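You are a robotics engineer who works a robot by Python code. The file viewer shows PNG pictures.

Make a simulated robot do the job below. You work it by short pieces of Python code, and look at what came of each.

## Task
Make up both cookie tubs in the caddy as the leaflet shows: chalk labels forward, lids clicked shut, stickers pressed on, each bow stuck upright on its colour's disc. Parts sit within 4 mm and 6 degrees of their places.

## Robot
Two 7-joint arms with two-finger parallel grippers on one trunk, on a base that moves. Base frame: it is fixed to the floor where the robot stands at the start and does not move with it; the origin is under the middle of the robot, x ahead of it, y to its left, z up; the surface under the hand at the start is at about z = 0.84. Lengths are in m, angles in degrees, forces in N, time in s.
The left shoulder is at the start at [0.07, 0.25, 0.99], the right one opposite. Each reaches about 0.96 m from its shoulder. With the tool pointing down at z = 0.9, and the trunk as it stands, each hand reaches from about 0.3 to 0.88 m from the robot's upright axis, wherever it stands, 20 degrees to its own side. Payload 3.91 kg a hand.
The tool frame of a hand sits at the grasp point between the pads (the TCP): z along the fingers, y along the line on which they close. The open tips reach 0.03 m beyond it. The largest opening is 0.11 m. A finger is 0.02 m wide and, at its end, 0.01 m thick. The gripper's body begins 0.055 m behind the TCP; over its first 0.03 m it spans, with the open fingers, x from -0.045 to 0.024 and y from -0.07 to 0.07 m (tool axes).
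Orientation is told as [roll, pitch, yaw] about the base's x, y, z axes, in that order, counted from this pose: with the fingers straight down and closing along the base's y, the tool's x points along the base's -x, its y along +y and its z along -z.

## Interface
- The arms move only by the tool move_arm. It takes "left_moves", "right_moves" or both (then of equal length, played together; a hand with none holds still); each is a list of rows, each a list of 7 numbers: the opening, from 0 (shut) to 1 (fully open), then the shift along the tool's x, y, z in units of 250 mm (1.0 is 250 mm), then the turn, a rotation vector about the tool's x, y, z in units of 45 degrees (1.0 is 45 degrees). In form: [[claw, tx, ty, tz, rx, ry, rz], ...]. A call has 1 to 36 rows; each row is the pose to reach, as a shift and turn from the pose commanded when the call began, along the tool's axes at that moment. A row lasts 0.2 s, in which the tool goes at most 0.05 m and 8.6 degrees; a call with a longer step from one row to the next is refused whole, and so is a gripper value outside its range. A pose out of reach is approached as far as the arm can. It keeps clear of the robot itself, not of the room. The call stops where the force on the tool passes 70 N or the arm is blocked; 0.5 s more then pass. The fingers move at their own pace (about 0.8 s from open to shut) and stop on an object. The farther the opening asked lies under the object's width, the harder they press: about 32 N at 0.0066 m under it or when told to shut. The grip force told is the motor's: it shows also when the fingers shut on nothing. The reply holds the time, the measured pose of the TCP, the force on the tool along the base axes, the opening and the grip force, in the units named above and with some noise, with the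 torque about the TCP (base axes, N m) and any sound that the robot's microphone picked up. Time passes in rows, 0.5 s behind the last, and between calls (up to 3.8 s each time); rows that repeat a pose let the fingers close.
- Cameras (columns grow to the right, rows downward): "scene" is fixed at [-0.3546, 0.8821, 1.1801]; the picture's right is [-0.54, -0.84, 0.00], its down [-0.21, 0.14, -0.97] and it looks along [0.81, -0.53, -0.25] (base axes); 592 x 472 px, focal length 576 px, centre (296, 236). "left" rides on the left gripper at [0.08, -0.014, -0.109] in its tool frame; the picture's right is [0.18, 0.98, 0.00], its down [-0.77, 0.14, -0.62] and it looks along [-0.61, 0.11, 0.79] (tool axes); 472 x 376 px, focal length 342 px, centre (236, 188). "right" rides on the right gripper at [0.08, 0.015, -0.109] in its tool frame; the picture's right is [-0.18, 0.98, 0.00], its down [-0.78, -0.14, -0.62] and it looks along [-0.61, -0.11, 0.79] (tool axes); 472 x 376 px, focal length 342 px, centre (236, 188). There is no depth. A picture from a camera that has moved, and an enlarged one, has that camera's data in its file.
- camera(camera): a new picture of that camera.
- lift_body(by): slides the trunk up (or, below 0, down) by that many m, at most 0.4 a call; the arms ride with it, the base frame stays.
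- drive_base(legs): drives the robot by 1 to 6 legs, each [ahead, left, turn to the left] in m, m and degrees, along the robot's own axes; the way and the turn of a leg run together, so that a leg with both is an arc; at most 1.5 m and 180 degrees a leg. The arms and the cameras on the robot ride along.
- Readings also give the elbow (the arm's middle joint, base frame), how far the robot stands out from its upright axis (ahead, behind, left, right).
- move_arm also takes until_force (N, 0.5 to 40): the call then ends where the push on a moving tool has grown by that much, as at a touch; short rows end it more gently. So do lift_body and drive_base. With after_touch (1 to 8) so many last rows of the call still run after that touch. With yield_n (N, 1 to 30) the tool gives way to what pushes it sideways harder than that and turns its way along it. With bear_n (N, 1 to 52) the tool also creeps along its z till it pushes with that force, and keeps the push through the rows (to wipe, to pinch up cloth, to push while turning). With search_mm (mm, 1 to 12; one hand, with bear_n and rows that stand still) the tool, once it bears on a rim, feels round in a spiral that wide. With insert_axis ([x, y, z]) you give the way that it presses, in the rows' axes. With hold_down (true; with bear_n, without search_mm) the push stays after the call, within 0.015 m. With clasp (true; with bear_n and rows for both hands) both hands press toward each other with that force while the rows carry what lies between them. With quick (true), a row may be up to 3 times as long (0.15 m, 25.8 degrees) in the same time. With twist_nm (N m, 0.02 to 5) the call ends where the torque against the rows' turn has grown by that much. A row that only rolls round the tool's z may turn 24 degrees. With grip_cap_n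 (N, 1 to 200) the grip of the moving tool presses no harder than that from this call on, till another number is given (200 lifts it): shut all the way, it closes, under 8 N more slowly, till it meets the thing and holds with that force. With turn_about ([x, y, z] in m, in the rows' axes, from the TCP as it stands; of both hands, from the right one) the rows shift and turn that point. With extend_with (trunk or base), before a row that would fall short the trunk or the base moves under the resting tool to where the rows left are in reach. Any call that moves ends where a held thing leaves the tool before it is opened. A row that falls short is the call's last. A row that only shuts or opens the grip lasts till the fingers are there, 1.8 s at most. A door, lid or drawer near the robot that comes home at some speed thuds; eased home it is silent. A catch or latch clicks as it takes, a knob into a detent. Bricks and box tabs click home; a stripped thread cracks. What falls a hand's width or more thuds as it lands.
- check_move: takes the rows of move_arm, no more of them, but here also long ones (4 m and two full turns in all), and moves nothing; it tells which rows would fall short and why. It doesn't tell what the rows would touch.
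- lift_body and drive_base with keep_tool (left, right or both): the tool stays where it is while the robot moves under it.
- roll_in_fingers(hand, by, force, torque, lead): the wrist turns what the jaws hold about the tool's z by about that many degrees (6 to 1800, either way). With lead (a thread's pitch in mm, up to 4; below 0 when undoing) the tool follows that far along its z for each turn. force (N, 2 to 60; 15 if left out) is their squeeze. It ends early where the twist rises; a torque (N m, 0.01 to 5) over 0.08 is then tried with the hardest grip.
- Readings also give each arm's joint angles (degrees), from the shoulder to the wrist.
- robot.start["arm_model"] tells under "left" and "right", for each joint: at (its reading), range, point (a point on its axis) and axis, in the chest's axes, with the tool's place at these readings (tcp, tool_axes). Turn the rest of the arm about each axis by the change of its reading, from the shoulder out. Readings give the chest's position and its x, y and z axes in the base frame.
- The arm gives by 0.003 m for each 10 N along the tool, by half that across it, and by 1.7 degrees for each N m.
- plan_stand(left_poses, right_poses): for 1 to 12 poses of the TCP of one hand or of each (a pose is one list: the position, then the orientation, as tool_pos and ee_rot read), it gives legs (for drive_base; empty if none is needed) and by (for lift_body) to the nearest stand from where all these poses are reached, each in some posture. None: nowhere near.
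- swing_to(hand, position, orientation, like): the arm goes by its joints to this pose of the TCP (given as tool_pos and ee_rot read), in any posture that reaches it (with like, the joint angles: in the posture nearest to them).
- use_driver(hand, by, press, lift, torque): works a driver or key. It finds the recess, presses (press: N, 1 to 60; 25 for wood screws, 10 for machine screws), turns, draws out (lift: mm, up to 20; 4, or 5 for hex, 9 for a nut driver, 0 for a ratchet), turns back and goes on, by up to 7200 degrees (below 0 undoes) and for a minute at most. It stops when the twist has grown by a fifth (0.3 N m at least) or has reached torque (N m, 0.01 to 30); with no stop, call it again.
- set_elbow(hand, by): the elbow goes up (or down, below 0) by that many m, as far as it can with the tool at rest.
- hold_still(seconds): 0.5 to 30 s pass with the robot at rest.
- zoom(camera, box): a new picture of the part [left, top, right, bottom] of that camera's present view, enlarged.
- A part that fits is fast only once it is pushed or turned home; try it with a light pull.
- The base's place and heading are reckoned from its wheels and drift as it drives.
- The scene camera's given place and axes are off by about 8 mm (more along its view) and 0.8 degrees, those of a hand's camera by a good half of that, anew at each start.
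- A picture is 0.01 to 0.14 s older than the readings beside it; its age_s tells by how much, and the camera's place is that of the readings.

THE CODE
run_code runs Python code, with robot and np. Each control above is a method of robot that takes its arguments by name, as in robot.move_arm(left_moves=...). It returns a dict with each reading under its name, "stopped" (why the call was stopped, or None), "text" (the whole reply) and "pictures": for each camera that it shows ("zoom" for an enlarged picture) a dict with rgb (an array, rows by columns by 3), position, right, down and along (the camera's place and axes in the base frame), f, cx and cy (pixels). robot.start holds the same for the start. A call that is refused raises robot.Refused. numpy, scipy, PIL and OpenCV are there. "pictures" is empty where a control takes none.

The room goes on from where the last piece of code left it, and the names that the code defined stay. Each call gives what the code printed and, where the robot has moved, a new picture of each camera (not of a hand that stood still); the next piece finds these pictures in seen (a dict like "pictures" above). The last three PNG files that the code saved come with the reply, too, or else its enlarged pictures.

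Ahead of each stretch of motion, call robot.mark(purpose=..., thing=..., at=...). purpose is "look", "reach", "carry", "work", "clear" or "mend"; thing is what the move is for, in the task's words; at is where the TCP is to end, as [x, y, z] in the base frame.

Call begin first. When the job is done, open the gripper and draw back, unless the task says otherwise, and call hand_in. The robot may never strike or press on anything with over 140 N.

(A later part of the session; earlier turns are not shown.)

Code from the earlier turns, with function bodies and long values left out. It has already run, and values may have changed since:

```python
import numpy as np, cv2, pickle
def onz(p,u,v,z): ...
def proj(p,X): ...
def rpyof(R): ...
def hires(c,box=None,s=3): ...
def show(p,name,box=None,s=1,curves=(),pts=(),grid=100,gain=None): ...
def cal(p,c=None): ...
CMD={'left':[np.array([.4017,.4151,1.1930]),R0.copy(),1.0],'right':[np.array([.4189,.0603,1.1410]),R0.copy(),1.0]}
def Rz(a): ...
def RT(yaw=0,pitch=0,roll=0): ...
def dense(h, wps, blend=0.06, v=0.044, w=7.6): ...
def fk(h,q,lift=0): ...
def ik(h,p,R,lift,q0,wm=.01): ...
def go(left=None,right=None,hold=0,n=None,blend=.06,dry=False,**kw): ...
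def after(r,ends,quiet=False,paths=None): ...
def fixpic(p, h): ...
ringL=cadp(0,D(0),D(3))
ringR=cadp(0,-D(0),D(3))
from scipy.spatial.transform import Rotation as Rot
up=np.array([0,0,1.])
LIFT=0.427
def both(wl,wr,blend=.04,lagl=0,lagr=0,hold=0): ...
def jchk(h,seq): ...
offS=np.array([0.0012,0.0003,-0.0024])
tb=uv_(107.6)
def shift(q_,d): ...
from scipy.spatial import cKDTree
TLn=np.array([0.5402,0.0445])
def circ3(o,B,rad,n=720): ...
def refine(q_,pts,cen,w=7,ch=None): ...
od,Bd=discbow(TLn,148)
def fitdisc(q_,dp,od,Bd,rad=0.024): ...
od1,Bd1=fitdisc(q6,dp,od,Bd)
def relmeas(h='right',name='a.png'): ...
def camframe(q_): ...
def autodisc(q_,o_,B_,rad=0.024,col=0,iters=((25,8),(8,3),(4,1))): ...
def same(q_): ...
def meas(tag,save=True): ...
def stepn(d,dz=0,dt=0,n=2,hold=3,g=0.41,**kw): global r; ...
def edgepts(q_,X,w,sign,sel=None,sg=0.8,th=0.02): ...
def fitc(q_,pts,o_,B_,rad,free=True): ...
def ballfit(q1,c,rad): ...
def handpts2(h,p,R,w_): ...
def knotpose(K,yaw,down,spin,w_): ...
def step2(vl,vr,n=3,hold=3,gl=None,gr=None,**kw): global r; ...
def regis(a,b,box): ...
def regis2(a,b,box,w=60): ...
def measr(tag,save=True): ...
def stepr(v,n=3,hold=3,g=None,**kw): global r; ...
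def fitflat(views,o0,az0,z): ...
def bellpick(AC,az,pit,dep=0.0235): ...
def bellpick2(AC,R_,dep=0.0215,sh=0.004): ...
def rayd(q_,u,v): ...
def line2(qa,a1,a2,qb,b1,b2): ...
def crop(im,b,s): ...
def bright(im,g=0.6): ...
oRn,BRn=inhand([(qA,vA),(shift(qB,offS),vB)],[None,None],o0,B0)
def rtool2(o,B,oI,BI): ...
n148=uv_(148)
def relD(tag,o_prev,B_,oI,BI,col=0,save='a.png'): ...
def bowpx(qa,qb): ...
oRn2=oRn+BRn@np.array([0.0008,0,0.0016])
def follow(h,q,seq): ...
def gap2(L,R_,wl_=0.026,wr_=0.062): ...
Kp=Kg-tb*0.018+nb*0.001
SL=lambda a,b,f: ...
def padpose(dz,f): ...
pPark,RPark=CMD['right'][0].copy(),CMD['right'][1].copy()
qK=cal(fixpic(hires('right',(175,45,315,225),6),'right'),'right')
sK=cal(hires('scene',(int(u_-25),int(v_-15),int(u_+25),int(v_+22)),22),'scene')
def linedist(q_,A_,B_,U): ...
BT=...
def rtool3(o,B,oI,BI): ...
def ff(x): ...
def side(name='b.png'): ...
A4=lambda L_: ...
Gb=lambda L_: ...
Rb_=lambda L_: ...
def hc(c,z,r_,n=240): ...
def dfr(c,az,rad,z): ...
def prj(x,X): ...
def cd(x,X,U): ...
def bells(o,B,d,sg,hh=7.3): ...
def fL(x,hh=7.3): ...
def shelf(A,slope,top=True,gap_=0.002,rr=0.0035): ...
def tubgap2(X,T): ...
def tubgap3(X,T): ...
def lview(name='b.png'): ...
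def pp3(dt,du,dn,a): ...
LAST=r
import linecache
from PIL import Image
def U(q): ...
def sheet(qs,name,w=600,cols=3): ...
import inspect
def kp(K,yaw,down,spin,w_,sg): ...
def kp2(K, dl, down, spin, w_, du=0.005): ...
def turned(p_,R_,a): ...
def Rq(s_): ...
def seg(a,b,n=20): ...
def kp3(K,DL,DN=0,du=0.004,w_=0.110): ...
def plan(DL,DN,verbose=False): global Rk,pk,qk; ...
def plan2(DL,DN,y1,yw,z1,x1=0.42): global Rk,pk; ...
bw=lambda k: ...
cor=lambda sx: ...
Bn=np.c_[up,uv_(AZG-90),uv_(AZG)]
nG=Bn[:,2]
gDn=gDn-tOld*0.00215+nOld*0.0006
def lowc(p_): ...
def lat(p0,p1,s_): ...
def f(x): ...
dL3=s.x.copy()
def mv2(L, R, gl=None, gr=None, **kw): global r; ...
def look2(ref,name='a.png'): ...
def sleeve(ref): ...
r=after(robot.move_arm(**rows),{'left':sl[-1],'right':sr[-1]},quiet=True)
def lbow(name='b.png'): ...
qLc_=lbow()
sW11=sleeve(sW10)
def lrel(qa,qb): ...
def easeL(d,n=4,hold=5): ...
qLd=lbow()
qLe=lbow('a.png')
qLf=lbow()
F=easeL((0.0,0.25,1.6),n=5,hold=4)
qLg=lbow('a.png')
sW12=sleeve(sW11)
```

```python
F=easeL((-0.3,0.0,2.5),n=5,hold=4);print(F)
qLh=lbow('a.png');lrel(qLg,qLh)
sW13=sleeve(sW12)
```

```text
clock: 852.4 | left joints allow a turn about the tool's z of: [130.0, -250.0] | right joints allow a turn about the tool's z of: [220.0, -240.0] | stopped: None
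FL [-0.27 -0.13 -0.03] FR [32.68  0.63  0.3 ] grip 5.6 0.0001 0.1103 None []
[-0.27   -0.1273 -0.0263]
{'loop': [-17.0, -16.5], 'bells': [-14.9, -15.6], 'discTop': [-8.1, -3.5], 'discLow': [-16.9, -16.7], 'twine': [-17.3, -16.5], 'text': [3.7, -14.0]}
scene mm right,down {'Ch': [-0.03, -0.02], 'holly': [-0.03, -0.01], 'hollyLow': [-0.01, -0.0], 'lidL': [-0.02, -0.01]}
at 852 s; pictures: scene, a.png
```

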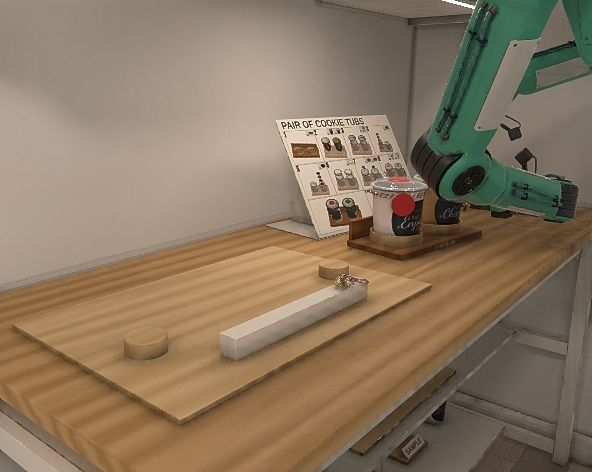

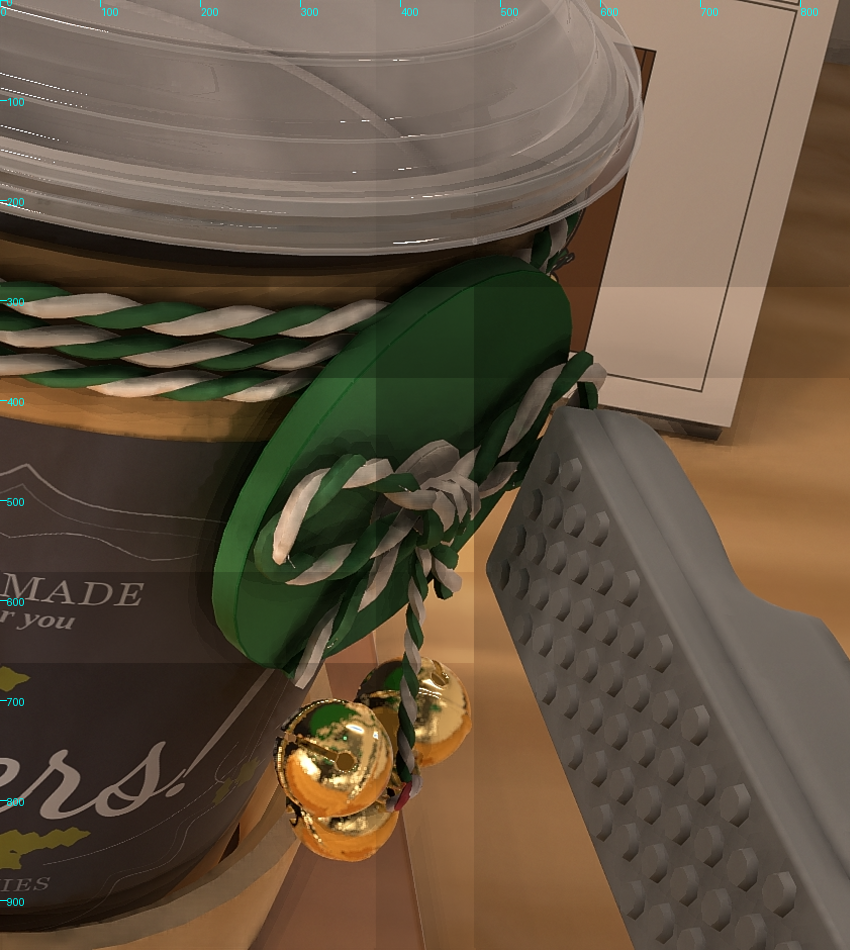

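```python
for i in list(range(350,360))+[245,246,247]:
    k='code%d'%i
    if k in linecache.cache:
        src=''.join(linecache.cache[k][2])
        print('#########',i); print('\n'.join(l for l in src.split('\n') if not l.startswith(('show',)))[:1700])
print(pPark,rpyof(RPark))
```

```text
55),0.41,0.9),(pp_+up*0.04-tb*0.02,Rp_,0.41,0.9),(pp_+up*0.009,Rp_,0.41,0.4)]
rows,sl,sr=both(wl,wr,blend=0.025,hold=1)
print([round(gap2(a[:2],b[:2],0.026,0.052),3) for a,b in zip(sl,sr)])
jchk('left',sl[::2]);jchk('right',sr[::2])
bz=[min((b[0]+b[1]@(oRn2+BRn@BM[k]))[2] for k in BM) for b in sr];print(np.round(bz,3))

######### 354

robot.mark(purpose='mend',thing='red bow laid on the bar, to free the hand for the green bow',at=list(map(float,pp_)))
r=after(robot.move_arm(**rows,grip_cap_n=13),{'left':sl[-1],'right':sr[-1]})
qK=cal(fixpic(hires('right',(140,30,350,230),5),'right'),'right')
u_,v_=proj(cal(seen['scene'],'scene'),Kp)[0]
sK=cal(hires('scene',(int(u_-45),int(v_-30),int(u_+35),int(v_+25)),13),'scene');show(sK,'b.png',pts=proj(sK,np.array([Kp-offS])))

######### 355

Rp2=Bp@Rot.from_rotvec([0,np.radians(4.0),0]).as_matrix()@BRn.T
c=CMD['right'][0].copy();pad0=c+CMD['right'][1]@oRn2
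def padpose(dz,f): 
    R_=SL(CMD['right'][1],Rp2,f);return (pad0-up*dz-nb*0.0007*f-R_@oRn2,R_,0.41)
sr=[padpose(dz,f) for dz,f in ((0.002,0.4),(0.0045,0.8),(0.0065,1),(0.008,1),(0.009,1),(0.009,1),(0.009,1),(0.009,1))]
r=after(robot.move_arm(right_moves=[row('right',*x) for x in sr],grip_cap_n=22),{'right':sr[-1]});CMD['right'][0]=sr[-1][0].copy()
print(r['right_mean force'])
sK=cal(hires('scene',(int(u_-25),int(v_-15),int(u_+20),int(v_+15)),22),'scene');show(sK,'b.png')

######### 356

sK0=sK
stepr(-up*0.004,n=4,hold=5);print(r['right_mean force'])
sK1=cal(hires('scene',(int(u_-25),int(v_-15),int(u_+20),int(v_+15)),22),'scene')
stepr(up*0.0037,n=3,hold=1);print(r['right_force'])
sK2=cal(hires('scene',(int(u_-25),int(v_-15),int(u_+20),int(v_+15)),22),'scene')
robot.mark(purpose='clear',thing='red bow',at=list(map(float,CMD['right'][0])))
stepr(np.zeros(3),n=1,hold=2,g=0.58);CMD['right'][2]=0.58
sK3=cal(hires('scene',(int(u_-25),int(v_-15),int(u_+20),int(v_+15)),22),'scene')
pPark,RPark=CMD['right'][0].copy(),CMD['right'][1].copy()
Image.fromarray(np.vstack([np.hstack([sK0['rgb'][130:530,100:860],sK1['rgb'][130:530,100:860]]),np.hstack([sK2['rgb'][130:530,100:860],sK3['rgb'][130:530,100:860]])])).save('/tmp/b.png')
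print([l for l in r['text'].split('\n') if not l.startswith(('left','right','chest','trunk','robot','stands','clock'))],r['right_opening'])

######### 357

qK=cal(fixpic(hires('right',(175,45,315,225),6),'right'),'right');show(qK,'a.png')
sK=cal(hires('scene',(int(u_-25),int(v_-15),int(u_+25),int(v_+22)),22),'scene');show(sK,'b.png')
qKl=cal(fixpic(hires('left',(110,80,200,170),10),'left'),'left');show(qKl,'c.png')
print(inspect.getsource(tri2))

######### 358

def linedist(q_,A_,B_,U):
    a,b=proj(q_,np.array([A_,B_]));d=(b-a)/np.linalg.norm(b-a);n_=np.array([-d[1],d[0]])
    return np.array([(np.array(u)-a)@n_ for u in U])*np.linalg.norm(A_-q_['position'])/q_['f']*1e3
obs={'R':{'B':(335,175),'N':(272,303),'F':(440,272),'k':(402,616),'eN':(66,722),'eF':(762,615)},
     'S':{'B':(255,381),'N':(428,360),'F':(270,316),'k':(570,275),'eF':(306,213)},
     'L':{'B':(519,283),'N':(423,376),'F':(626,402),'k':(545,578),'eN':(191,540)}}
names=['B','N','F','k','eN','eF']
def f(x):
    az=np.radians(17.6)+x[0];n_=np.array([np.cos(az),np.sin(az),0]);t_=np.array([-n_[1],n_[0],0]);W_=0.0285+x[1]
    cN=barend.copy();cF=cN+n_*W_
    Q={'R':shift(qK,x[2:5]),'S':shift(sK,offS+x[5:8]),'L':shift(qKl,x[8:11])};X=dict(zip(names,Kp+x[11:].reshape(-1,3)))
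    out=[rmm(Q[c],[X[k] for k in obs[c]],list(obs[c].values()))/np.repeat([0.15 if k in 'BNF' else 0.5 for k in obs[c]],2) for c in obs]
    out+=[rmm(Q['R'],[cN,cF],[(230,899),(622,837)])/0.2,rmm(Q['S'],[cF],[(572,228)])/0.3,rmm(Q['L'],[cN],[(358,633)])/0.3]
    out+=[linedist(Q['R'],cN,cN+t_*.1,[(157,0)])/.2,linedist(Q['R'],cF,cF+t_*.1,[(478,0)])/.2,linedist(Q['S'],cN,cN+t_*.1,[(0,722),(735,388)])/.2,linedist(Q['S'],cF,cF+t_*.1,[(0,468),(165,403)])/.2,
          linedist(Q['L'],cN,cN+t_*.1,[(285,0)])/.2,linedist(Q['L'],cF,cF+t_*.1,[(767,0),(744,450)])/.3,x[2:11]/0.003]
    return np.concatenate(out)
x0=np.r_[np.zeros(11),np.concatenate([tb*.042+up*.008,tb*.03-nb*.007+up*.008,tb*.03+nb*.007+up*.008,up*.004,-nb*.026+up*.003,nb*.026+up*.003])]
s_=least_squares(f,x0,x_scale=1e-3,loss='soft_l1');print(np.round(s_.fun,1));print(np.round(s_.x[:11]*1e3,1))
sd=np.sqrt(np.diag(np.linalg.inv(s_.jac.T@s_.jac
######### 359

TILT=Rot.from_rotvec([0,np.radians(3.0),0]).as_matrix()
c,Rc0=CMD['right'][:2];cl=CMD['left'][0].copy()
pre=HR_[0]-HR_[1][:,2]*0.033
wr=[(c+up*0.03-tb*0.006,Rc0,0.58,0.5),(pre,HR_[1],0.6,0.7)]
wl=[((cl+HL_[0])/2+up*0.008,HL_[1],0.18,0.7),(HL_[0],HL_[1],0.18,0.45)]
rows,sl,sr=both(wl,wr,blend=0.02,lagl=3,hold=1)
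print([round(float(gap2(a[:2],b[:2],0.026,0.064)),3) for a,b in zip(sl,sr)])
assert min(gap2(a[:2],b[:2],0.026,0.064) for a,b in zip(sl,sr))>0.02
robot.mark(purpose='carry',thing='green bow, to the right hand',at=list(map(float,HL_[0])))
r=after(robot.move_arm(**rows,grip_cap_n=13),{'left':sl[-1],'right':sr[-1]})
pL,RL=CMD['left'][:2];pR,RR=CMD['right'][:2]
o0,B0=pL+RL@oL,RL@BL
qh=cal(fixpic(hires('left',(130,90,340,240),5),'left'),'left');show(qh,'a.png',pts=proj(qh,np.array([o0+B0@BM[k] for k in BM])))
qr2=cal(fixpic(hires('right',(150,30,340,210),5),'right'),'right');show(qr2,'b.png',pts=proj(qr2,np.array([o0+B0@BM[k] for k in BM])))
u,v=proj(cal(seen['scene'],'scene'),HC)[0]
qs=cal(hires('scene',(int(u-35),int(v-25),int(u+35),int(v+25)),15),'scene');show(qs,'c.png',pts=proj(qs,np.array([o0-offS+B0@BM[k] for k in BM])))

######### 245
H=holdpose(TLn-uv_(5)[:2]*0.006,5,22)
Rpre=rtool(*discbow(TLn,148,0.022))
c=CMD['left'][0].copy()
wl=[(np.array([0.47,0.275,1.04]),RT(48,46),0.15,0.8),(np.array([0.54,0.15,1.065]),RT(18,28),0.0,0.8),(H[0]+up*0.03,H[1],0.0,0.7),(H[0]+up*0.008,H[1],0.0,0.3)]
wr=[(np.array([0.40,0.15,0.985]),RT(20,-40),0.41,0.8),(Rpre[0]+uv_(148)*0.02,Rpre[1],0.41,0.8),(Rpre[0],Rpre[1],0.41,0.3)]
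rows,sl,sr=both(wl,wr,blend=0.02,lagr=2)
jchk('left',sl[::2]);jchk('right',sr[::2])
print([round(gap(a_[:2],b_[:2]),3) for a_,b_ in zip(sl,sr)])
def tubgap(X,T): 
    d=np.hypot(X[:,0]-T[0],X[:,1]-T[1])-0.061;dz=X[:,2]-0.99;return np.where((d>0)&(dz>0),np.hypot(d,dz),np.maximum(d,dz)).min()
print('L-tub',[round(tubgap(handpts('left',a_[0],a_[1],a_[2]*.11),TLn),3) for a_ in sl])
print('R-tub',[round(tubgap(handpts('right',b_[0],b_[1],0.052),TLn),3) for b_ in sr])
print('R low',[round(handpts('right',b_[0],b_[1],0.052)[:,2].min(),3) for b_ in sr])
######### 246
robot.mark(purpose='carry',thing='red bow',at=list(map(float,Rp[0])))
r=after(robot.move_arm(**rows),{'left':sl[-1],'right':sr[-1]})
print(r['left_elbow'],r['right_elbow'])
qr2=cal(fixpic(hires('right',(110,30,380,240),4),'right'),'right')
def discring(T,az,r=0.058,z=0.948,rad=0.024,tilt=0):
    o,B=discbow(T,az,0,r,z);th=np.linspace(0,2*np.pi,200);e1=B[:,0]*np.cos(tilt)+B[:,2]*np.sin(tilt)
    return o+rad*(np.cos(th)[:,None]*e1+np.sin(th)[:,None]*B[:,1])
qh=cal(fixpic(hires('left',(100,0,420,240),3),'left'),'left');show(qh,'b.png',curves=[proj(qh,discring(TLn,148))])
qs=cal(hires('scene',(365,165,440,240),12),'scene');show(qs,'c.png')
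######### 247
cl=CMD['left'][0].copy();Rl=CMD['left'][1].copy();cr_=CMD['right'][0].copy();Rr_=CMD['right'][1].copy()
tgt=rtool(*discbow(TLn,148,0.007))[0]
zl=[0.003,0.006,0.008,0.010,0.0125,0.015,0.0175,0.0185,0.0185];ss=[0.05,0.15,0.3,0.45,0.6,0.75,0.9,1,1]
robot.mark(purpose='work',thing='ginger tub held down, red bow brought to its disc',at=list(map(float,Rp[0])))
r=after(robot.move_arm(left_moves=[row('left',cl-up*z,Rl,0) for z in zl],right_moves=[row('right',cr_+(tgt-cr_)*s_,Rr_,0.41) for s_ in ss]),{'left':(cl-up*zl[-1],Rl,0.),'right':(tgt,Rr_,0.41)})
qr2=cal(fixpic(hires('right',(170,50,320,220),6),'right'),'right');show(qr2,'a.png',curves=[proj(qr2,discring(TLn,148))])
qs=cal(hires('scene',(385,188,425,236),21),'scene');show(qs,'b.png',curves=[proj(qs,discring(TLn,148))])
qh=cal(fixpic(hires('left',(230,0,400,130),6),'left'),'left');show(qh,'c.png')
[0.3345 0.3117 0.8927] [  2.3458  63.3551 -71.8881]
at 852 s; pictures: none, as the robot has not moved
```

```python
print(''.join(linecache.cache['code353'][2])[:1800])
print(ringL,ringR,np.round(oRn2,4),np.round(BRn,3),Kp)
qLr=shift(cal(fixpic(hires('left',(110,120,350,290),5),'left'),'left'),dL3)
def cz(c,z,r_,n=180): a=np.linspace(0,2*np.pi,n);return np.c_[c[0]+r_*np.cos(a),c[1]+r_*np.sin(a),np.full(n,z)]
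show(qLr,'a.png',curves=[proj(qLr,cz(ringR,0.8815,0.0555)),proj(qLr,cz(ringR,0.8815,0.0515))])
sR=shift(cal(hires('scene',(405,205,475,245),16),'scene'),offS);show(sR,'b.png')
```

```text
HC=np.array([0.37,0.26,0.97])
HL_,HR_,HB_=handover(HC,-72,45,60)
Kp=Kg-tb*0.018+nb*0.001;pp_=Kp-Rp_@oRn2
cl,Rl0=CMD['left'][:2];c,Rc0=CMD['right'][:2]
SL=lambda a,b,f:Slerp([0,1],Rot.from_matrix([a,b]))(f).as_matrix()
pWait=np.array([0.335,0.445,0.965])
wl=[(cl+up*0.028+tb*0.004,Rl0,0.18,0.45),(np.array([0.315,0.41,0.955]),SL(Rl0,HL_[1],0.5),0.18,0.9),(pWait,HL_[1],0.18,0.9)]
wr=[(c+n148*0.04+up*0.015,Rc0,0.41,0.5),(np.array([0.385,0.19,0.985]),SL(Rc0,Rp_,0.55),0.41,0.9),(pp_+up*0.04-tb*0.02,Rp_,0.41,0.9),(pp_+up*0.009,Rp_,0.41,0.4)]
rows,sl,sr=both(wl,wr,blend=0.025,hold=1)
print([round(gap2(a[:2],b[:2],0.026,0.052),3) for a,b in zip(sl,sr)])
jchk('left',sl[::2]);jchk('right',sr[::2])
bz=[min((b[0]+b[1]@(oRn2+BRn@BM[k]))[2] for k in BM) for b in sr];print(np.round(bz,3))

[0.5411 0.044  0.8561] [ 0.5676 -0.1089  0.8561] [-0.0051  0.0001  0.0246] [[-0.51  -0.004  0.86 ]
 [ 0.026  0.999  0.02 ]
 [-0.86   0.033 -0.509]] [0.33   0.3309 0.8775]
at 852 s; pictures: a.png, b.png
```

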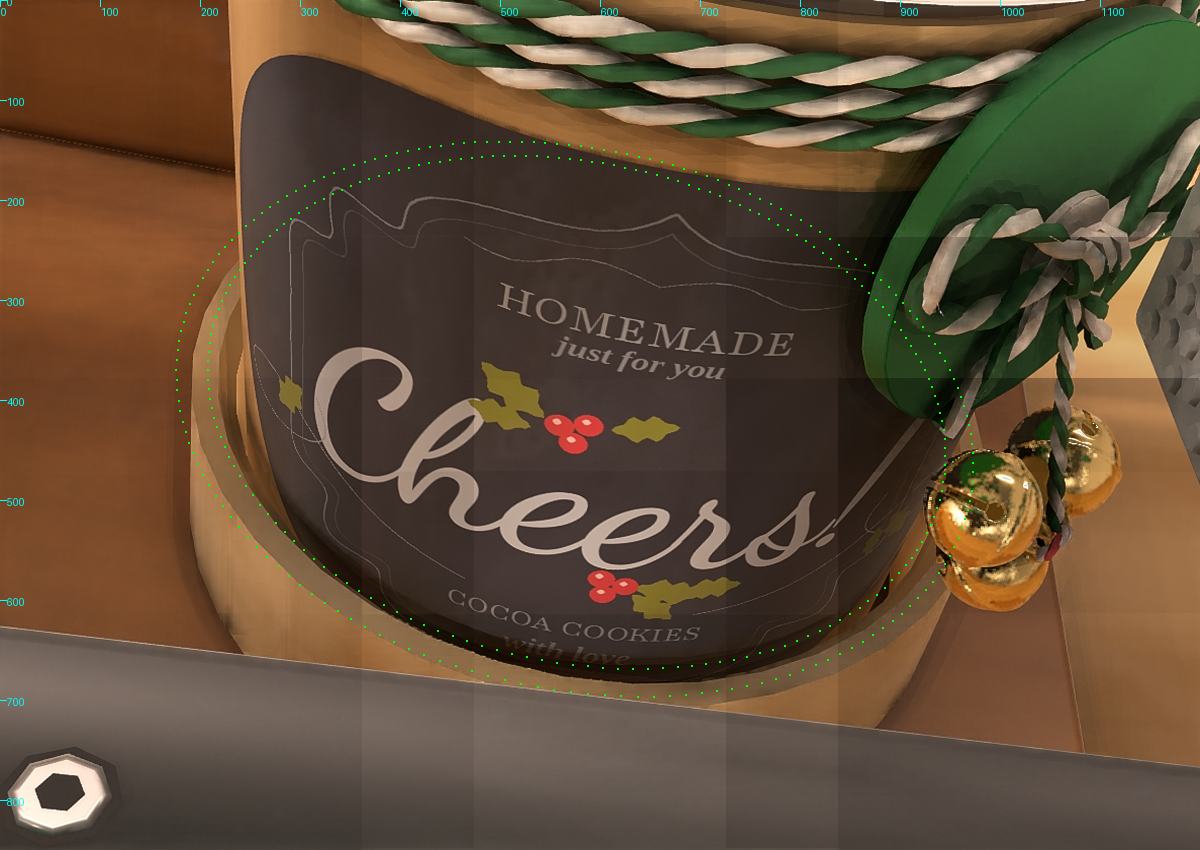

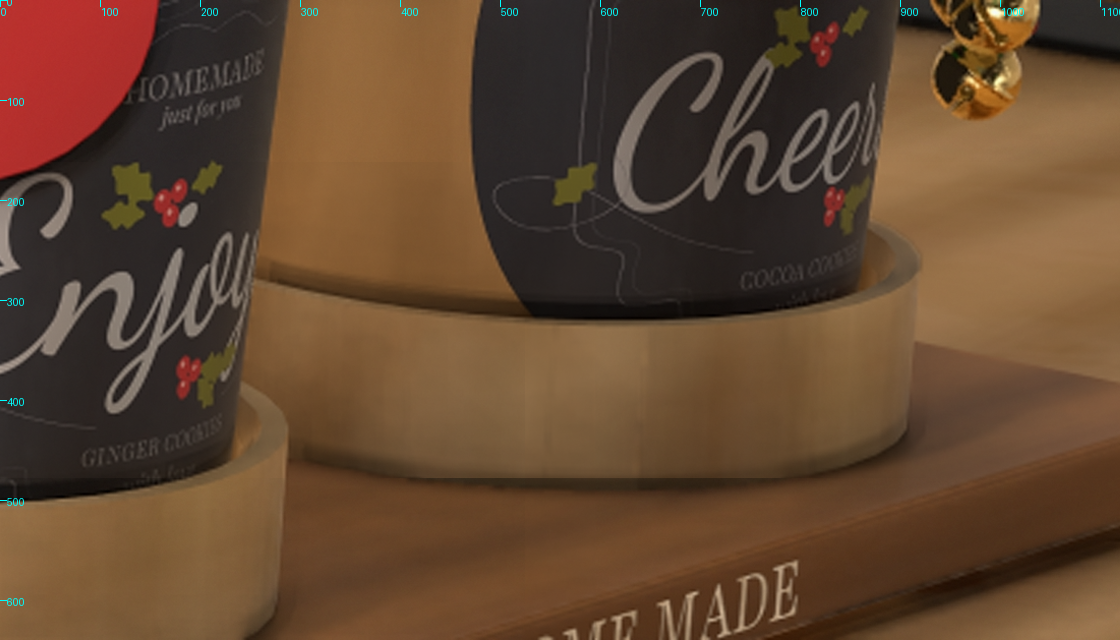

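```python
sR2=shift(cal(hires('scene',(362,200,432,252),16),'scene'),offS);show(sR2,'a.png')
```

```text
at 852 s; pictures: a.png
```

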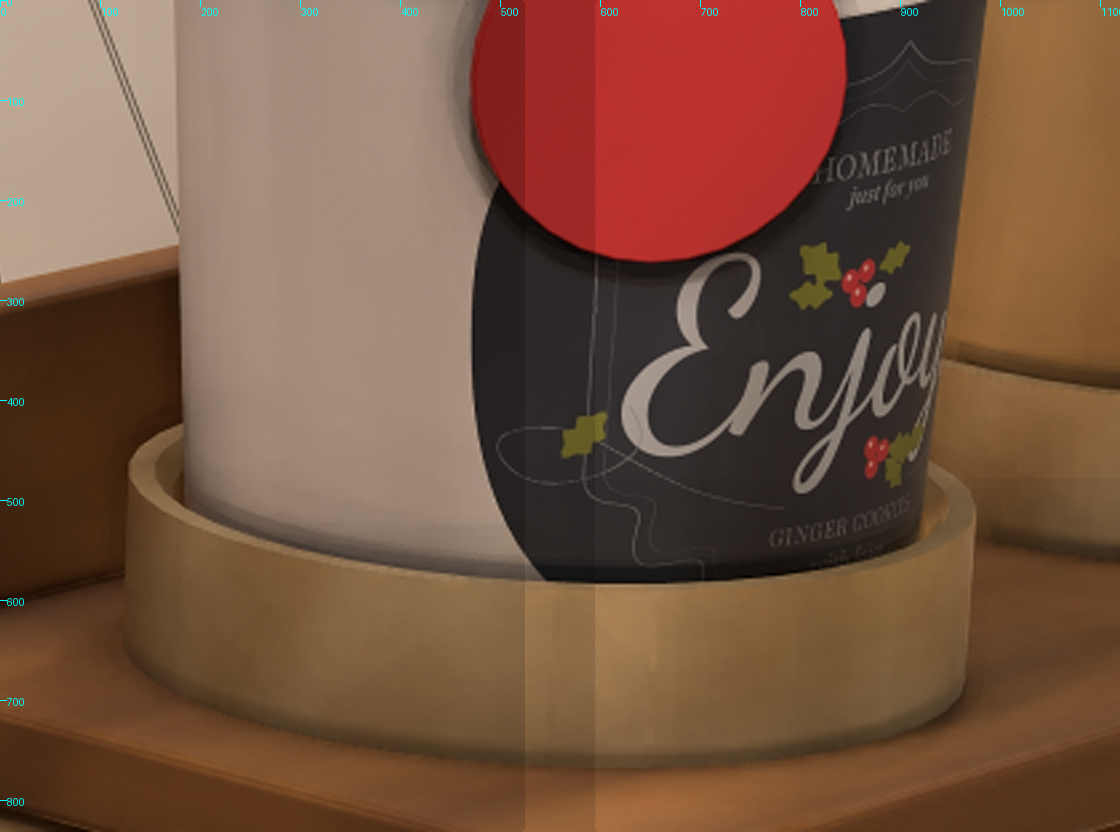

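```python
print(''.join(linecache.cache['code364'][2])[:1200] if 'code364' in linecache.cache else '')
sc_=shift(cal(seen['scene'],'scene'),offS)
for uv in ((320,238.5),(266,226)): print('leaflet foot',onz(sc_,*uv,0.842))
print('left q',LAST['left_joint angles'],'right q',LAST['right_joint angles'])
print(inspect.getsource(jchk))
print(TLn,n148,np.round(Bd,3),od1)
```

```text
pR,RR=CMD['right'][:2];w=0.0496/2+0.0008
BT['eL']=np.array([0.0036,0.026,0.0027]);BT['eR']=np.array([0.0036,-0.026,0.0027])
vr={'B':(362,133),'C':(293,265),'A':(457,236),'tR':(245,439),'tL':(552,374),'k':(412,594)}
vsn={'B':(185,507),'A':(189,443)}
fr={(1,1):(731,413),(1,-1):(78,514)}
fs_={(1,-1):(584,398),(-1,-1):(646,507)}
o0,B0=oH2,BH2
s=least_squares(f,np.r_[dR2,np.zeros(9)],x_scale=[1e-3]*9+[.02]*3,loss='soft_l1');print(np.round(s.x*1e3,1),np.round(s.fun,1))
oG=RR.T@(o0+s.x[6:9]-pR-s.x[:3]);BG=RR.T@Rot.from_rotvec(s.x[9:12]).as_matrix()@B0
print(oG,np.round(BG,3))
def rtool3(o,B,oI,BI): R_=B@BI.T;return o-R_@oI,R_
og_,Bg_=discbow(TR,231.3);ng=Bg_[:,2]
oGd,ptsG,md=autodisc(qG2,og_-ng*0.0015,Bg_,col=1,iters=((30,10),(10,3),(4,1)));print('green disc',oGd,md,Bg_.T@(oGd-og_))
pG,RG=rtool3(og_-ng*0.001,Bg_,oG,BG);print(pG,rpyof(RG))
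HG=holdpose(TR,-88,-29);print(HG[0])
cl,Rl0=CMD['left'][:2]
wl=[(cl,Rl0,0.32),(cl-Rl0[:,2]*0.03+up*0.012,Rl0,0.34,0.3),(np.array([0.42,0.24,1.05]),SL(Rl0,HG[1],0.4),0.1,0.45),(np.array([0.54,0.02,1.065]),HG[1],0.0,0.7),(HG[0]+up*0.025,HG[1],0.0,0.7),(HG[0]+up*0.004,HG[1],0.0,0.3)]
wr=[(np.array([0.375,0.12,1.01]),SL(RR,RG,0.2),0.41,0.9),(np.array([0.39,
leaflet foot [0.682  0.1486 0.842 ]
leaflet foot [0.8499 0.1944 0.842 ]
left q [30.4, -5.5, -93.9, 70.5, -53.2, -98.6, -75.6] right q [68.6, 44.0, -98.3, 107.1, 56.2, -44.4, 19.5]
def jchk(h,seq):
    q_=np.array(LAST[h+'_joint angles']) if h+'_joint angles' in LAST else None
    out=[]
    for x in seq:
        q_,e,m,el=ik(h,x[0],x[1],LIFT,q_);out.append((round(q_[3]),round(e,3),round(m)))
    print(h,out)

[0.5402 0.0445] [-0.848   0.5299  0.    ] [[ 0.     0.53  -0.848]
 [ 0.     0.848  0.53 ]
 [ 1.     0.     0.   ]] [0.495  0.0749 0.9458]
at 852 s; pictures: none, as the robot has not moved
```

```python
cl,Rl0=CMD['left'][0].copy(),CMD['left'][1].copy();cr,Rr0=CMD['right'][0].copy(),CMD['right'][1].copy()
Hh=lambda yaw,dn=3:RT(yaw,-(90-dn))@Rz(180)
pWL,RWL=np.array([0.505,0.30,1.01]),Hh(-62,8)
wl=[(cl+nG*0.018-Rl0[:,2]*0.018,Rl0,1.0,0.4),(np.array([0.405,-0.075,0.97]),Hh(-6,5),1.0,0.9),(np.array([0.395,0.11,1.015]),Hh(-32,8),1.0,1.0),(pWL,RWL,1.0,1.0)]
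pA=pPark+up*0.032-tb*0.007
wr=[(cr+up*0.0165-nG*0.003,Rr0,0.0,0.1),(cr+up*0.055-nG*0.002,Rr0,0.0,0.4),(np.array([0.49,-0.11,1.075]),SL(Rr0,RPark,0.2),0.1,0.9),(np.array([0.39,0.03,1.04]),SL(Rr0,RPark,0.58),0.35,1.0),(np.array([0.355,0.22,0.965]),SL(Rr0,RPark,0.93),0.58,1.0),(pA,RPark,0.58,0.8)]
print(np.degrees(Rot.from_matrix(Rr0.T@RPark).magnitude()))
def report(sl,sr,step=1):
    ql=np.array(LAST['left_joint angles']);qr=np.array(LAST['right_joint angles'])
    gb=np.array([gDn+Bn@BT[k] for k in BT])
    for a,b in list(zip(sl,sr))[::step]:
        XL=handpts2('left',a[0],a[1],a[2]*0.11);XR_=handpts2('right',b[0],b[1],b[2]*0.11)
        ql,e1,m1,_=ik('left',a[0],a[1],LIFT,ql);qr,e2,m2,_=ik('right',b[0],b[1],LIFT,qr)
        JL=fk('left',ql,LIFT)[2];JR=fk('right',qr,LIFT)[2]
        AL=np.vstack([seg(JL[1],JL[3]),seg(JL[3],JL[5])]);AR=np.vstack([seg(JR[1],JR[3]),seg(JR[3],JR[5])])
        print(np.round(a[0],2),np.round(b[0],2),'hh',round(cKDTree(XL).query(XR_)[0].min(),3),'arm-hand',round(min(cKDTree(AL).query(XR_)[0].min(),cKDTree(AR).query(XL)[0].min()),3),'arms',round(cKDTree(AL).query(AR)[0].min(),2),
              'tub',round(float(min(tubgap3(X,T)[0] for X in (XL,) for T in (ringL,ringR))),3),round(float(min(tubgap3(XR_,T)[0] for T in (ringL,ringR))),3),'gbow',round(cKDTree(np.vstack([XL,XR_])).query(gb)[0].min(),3),'low',round(XL[:,2].min(),3),round(XR_[:,2].min(),3),'xmax',round(XL[:,0].max(),2),round(m1),round(m2))
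Dl=dense('left',wl,0.03);Dr=dense('right',wr,0.03);print(Dl[0][-1],Dr[0][-1])
if Dr[0][-1]<34:
    rows,sl,sr=both(wl,wr,blend=0.03,hold=0);report(sl,sr)
```

```text
144.26372343308486
13.890706561990367 26.652672192322992
29 min dist 0.091 every row is in reach
[ 0.48 -0.12  0.96] [ 0.56 -0.12  1.01] hh 0.049 arm-hand 0.151 arms 0.28 tub 0.012 -0.015 gbow 0.013 low 0.913 0.975 xmax 0.53 15 39
[ 0.47 -0.13  0.96] [ 0.56 -0.12  1.01] hh 0.051 arm-hand 0.157 arms 0.29 tub 0.025 -0.012 gbow 0.026 low 0.914 0.978 xmax 0.52 14 38
[ 0.45 -0.13  0.96] [ 0.56 -0.12  1.01] hh 0.061 arm-hand 0.172 arms 0.3 tub 0.039 -0.008 gbow 0.038 low 0.916 0.982 xmax 0.5 15 38
[ 0.44 -0.11  0.96] [ 0.56 -0.12  1.02] hh 0.079 arm-hand 0.197 arms 0.33 tub 0.05 -0.003 gbow 0.048 low 0.921 0.987 xmax 0.47 22 38
[ 0.42 -0.09  0.97] [ 0.56 -0.12  1.03] hh 0.093 arm-hand 0.225 arms 0.36 tub 0.053 0.005 gbow 0.069 low 0.927 0.995 xmax 0.45 28 37
[ 0.4  -0.06  0.97] [ 0.56 -0.12  1.04] hh 0.107 arm-hand 0.25 arms 0.4 tub 0.044 0.022 gbow 0.081 low 0.934 1.012 xmax 0.44 35 36
[ 0.4  -0.02  0.98] [ 0.55 -0.12  1.06] hh 0.12 arm-hand 0.27 arms 0.42 tub 0.033 0.037 gbow 0.091 low 0.945 1.027 xmax 0.45 37 34
[0.4  0.02 0.99] [ 0.54 -0.12  1.06] hh 0.134 arm-hand 0.287 arms 0.45 tub 0.036 0.042 gbow 0.092 low 0.956 1.032 xmax 0.45 31 32
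[0.4  0.07 1.  ] [ 0.52 -0.12  1.07] hh 0.152 arm-hand 0.306 arms 0.47 tub 0.05 0.044 gbow 0.089 low 0.966 1.034 xmax 0.45 26 31
[0.4  0.11 1.01] [ 0.51 -0.11  1.07] hh 0.171 arm-hand 0.328 arms 0.5 tub 0.071 0.047 gbow 0.091 low 0.976 1.037 xmax 0.46 23 29
[0.42 0.15 1.01] [ 0.49 -0.11  1.07] hh 0.183 arm-hand 0.35 arms 0.5 tub 0.083 0.048 gbow 0.094 low 0.977 1.037 xmax 0.48 25 29
[0.44 0.18 1.01] [ 0.48 -0.09  1.07] hh 0.192 arm-hand 0.366 arms 0.5 tub 0.085 0.051 gbow 0.103 low 0.976 1.035 xmax 0.5 29 28
[0.46 0.22 1.01] [ 0.47 -0.08  1.07] hh 0.203 arm-hand 0.38 arms 0.5 tub 0.098 0.054 gbow 0.113 low 0.975 1.03 xmax 0.53 34 29
[0.48 0.26 1.01] [ 0.45 -0.06  1.06] hh 0.218 arm-hand 0.396 arms 0.5 tub 0.12 0.065 gbow 0.125 low 0.974 1.025 xmax 0.55 34 29
[0.5  0.29 1.01] [ 0.44 -0.04  1.06] hh 0.23 arm-hand 0.407 arms 0.5 tub 0.142 0.069 gbow 0.124 low 0.973 1.019 xmax 0.57 24 30
[0.5  0.3  1.01] [ 0.42 -0.02  1.05] hh 0.227 arm-hand 0.406 arms 0.5 tub 0.155 0.07 gbow 0.122 low 0.973 1.013 xmax 0.58 20 30
[0.5  0.3  1.01] [0.41 0.   1.05] hh 0.209 arm-hand 0.39 arms 0.5 tub 0.155 0.075 gbow 0.126 low 0.973 1.007 xmax 0.58 20 31
[0.5  0.3  1.01] [0.4  0.02 1.04] hh 0.192 arm-hand 0.373 arms 0.5 tub 0.155 0.082 gbow 0.137 low 0.973 1.001 xmax 0.58 20 32
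[0.5  0.3  1.01] [0.39 0.04 1.03] hh 0.171 arm-hand 0.353 arms 0.5 tub 0.155 0.082 gbow 0.151 low 0.973 0.993 xmax 0.58 20 34
[0.5  0.3  1.01] [0.38 0.07 1.02] hh 0.147 arm-hand 0.327 arms 0.5 tub 0.155 0.069 gbow 0.162 low 0.973 0.983 xmax 0.58 20 37
[0.5  0.3  1.01] [0.38 0.1  1.01] hh 0.124 arm-hand 0.3 arms 0.5 tub 0.155 0.061 gbow 0.173 low 0.973 0.973 xmax 0.58 20 40
[0.5  0.3  1.01] [0.37 0.13 1.  ] hh 0.103 arm-hand 0.274 arms 0.48 tub 0.155 0.058 gbow 0.19 low 0.973 0.963 xmax 0.58 20 41
[0.5  0.3  1.01] [0.37 0.15 0.99] hh 0.087 arm-hand 0.249 arms 0.46 tub 0.155 0.054 gbow 0.187 low 0.973 0.954 xmax 0.58 20 37
[0.5  0.3  1.01] [0.36 0.18 0.98] hh 0.071 arm-hand 0.224 arms 0.43 tub 0.155 0.048 gbow 0.181 low 0.973 0.946 xmax 0.58 20 34
[0.5  0.3  1.01] [0.36 0.21 0.97] hh 0.054 arm-hand 0.201 arms 0.41 tub 0.155 0.046 gbow 0.178 low 0.973 0.938 xmax 0.58 20 31
[0.5  0.3  1.01] [0.35 0.24 0.96] hh 0.04 arm-hand 0.176 arms 0.39 tub 0.155 0.054 gbow 0.187 low 0.973 0.928 xmax 0.58 20 27
[0.5  0.3  1.01] [0.34 0.27 0.94] hh 0.024 arm-hand 0.152 arms 0.36 tub 0.155 0.053 gbow 0.203 low 0.973 0.916 xmax 0.58 20 24
[0.5  0.3  1.01] [0.34 0.29 0.93] hh 0.023 arm-hand 0.135 arms 0.34 tub 0.155 0.051 gbow 0.22 low 0.973 0.906 xmax 0.58 20 21
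[0.5  0.3  1.01] [0.34 0.31 0.92] hh 0.023 arm-hand 0.129 arms 0.33 tub 0.155 0.052 gbow 0.229 low 0.973 0.902 xmax 0.58 20 19
at 852 s; pictures: scene
```

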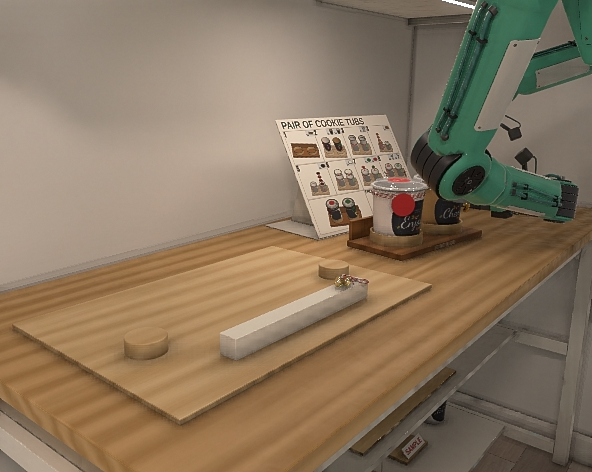

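```python
pWL=np.array([0.538,0.325,1.01])
wl=[(cl+nG*0.018-Rl0[:,2]*0.018,Rl0,1.0,0.35),(np.array([0.40,-0.075,0.97]),Hh(-6,5),1.0,0.8),(np.array([0.39,0.11,1.015]),Hh(-32,8),1.0,0.9),(pWL,RWL,1.0,0.9)]
rows,sl,sr=both(wl,wr,blend=0.03,hold=2)
t=robot.check_move(**rows)['text'];g_=min(float(gap2(a[:2],b[:2],a[2]*0.11,b[2]*0.11)) for a,b in zip(sl,sr));print(g_)
assert 'every row' in t and g_>0.035
robot.mark(purpose='reach',thing='red bow',at=list(map(float,pPark)))
r=after(robot.move_arm(**rows,grip_cap_n=13),{'left':sl[-1],'right':sr[-1]})
print([l for l in r['text'].split('\n') if not l.startswith(('left','right','chest','trunk','robot','stands','clock'))],r['right_elbow'],r['left_elbow'])
qK2=cal(fixpic(hires('right',(150,20,340,210),5),'right'),'right')
oP=pPark+RPark@oRn2;BP=RPark@BRn
show(qK2,'a.png',pts=proj(qK2,np.array([oP+BP@BT[k] for k in BT])))
sG=shift(cal(hires('scene',(360,165,490,255),9),'scene'),offS);show(sG,'b.png',grid=0)
```

```text
31 min dist 0.091 every row is in reach
0.0487653369843407
left pos [0.5384 0.3259 1.0108] rot [0.1, 81.9, 118.4] err mm [0.4 0.9 0.8] [0.1 0.1 0.3] F [-0.5, -0.4, 0.1] T [0.0, 0.02, 0.02] open 0.1103 grip 0.1 q [73.9, 61.9, -130.4, 88.6, -135.6, -50.8, 19.4]
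right pos [0.337  0.3031 0.9206] rot [2.4, 62.9, -71.8] err mm [ 0.4 -2.  -4.1] [-0.4 -0.2  0. ] F [0.8, 0.1, 0.1] T [0.01, 0.0, 0.0] open 0.0637 grip 0.2 q [34.7, -2.3, -86.1, 73.7, 86.5, -30.8, 118.5]
clock: 859.5 | left joints allow a turn about the tool's z of: [210.0, -150.0] | right joints allow a turn about the tool's z of: [60.0, -290.0] | stopped: None
[] [0.2979, -0.2125, 1.0857] [0.2621, 0.5954, 1.3436]
at 860 s; pictures: scene, right, left, a.png, b.png
```

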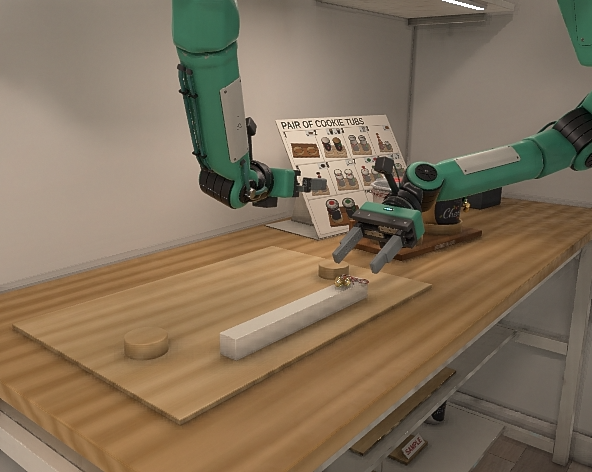

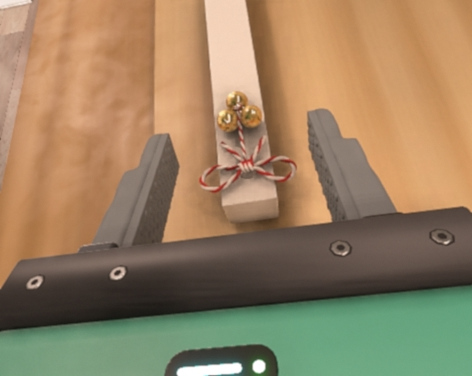

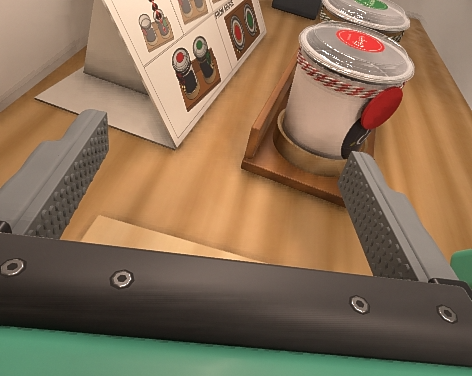

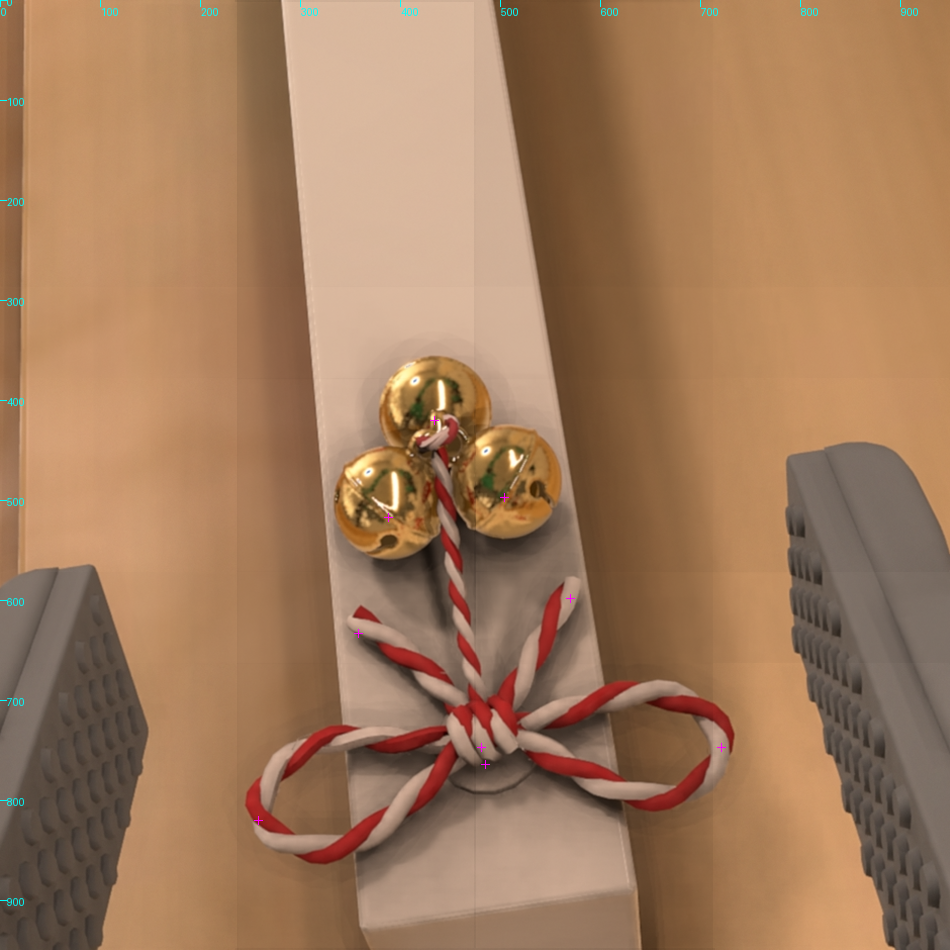

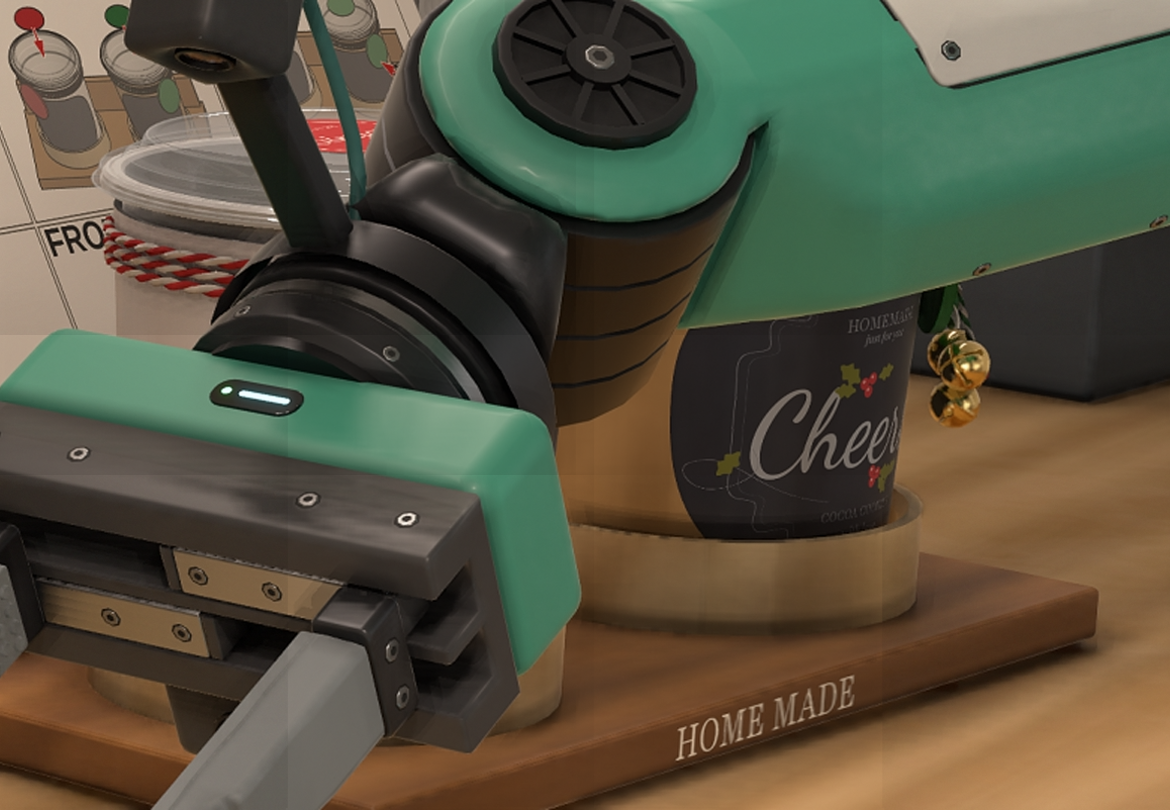

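```python
tgt=pPark+up*0.002+tb*0.0005
r=go(right=[(tgt,RPark,0.58,0.22)],hold=3)
print(r['right_mean force'])
qK3=cal(fixpic(hires('right',(175,45,315,225),6),'right'),'right');show(qK3,'a.png')
print({k:np.round(regis2(qK['rgb'],qK3['rgb'],b,50),1).tolist() for k,b in {'bells':(190,90,520,390),'knot':(330,540,480,710),'loopN':(60,600,260,810),'loopF':(560,540,770,730)}.items()})
u_,v_=proj(cal(seen['scene'],'scene'),Kp)[0]
sK4=cal(hires('scene',(int(u_-25),int(v_-15),int(u_+25),int(v_+22)),22),'scene')
Image.fromarray(np.vstack([sK['rgb'][:560],sK4['rgb'][:560]])).save('b.png')
```

```text
right pos [0.3347 0.3121 0.8912] rot [2.2, 63.0, -71.8] err mm [ 0.3 -0.1 -3.5] [-0.4 -0.   0.2] F [-1.2, 0.7, 0.6] T [0.02, -0.01, 0.03] open 0.0637 grip 0.0 q [31.7, -4.6, -84.6, 67.6, 89.9, -31.2, 110.5]
clock: 861.2 | right joints allow a turn about the tool's z of: [60.0, -280.0] | stopped: None
[0.04, 0.17, -0.09]
{'bells': [7.0, 14.7], 'knot': [5.0, 14.9], 'loopN': [5.7, 13.6], 'loopF': [3.9, 16.0]}
at 861 s; pictures: scene, right, a.png, b.png
```

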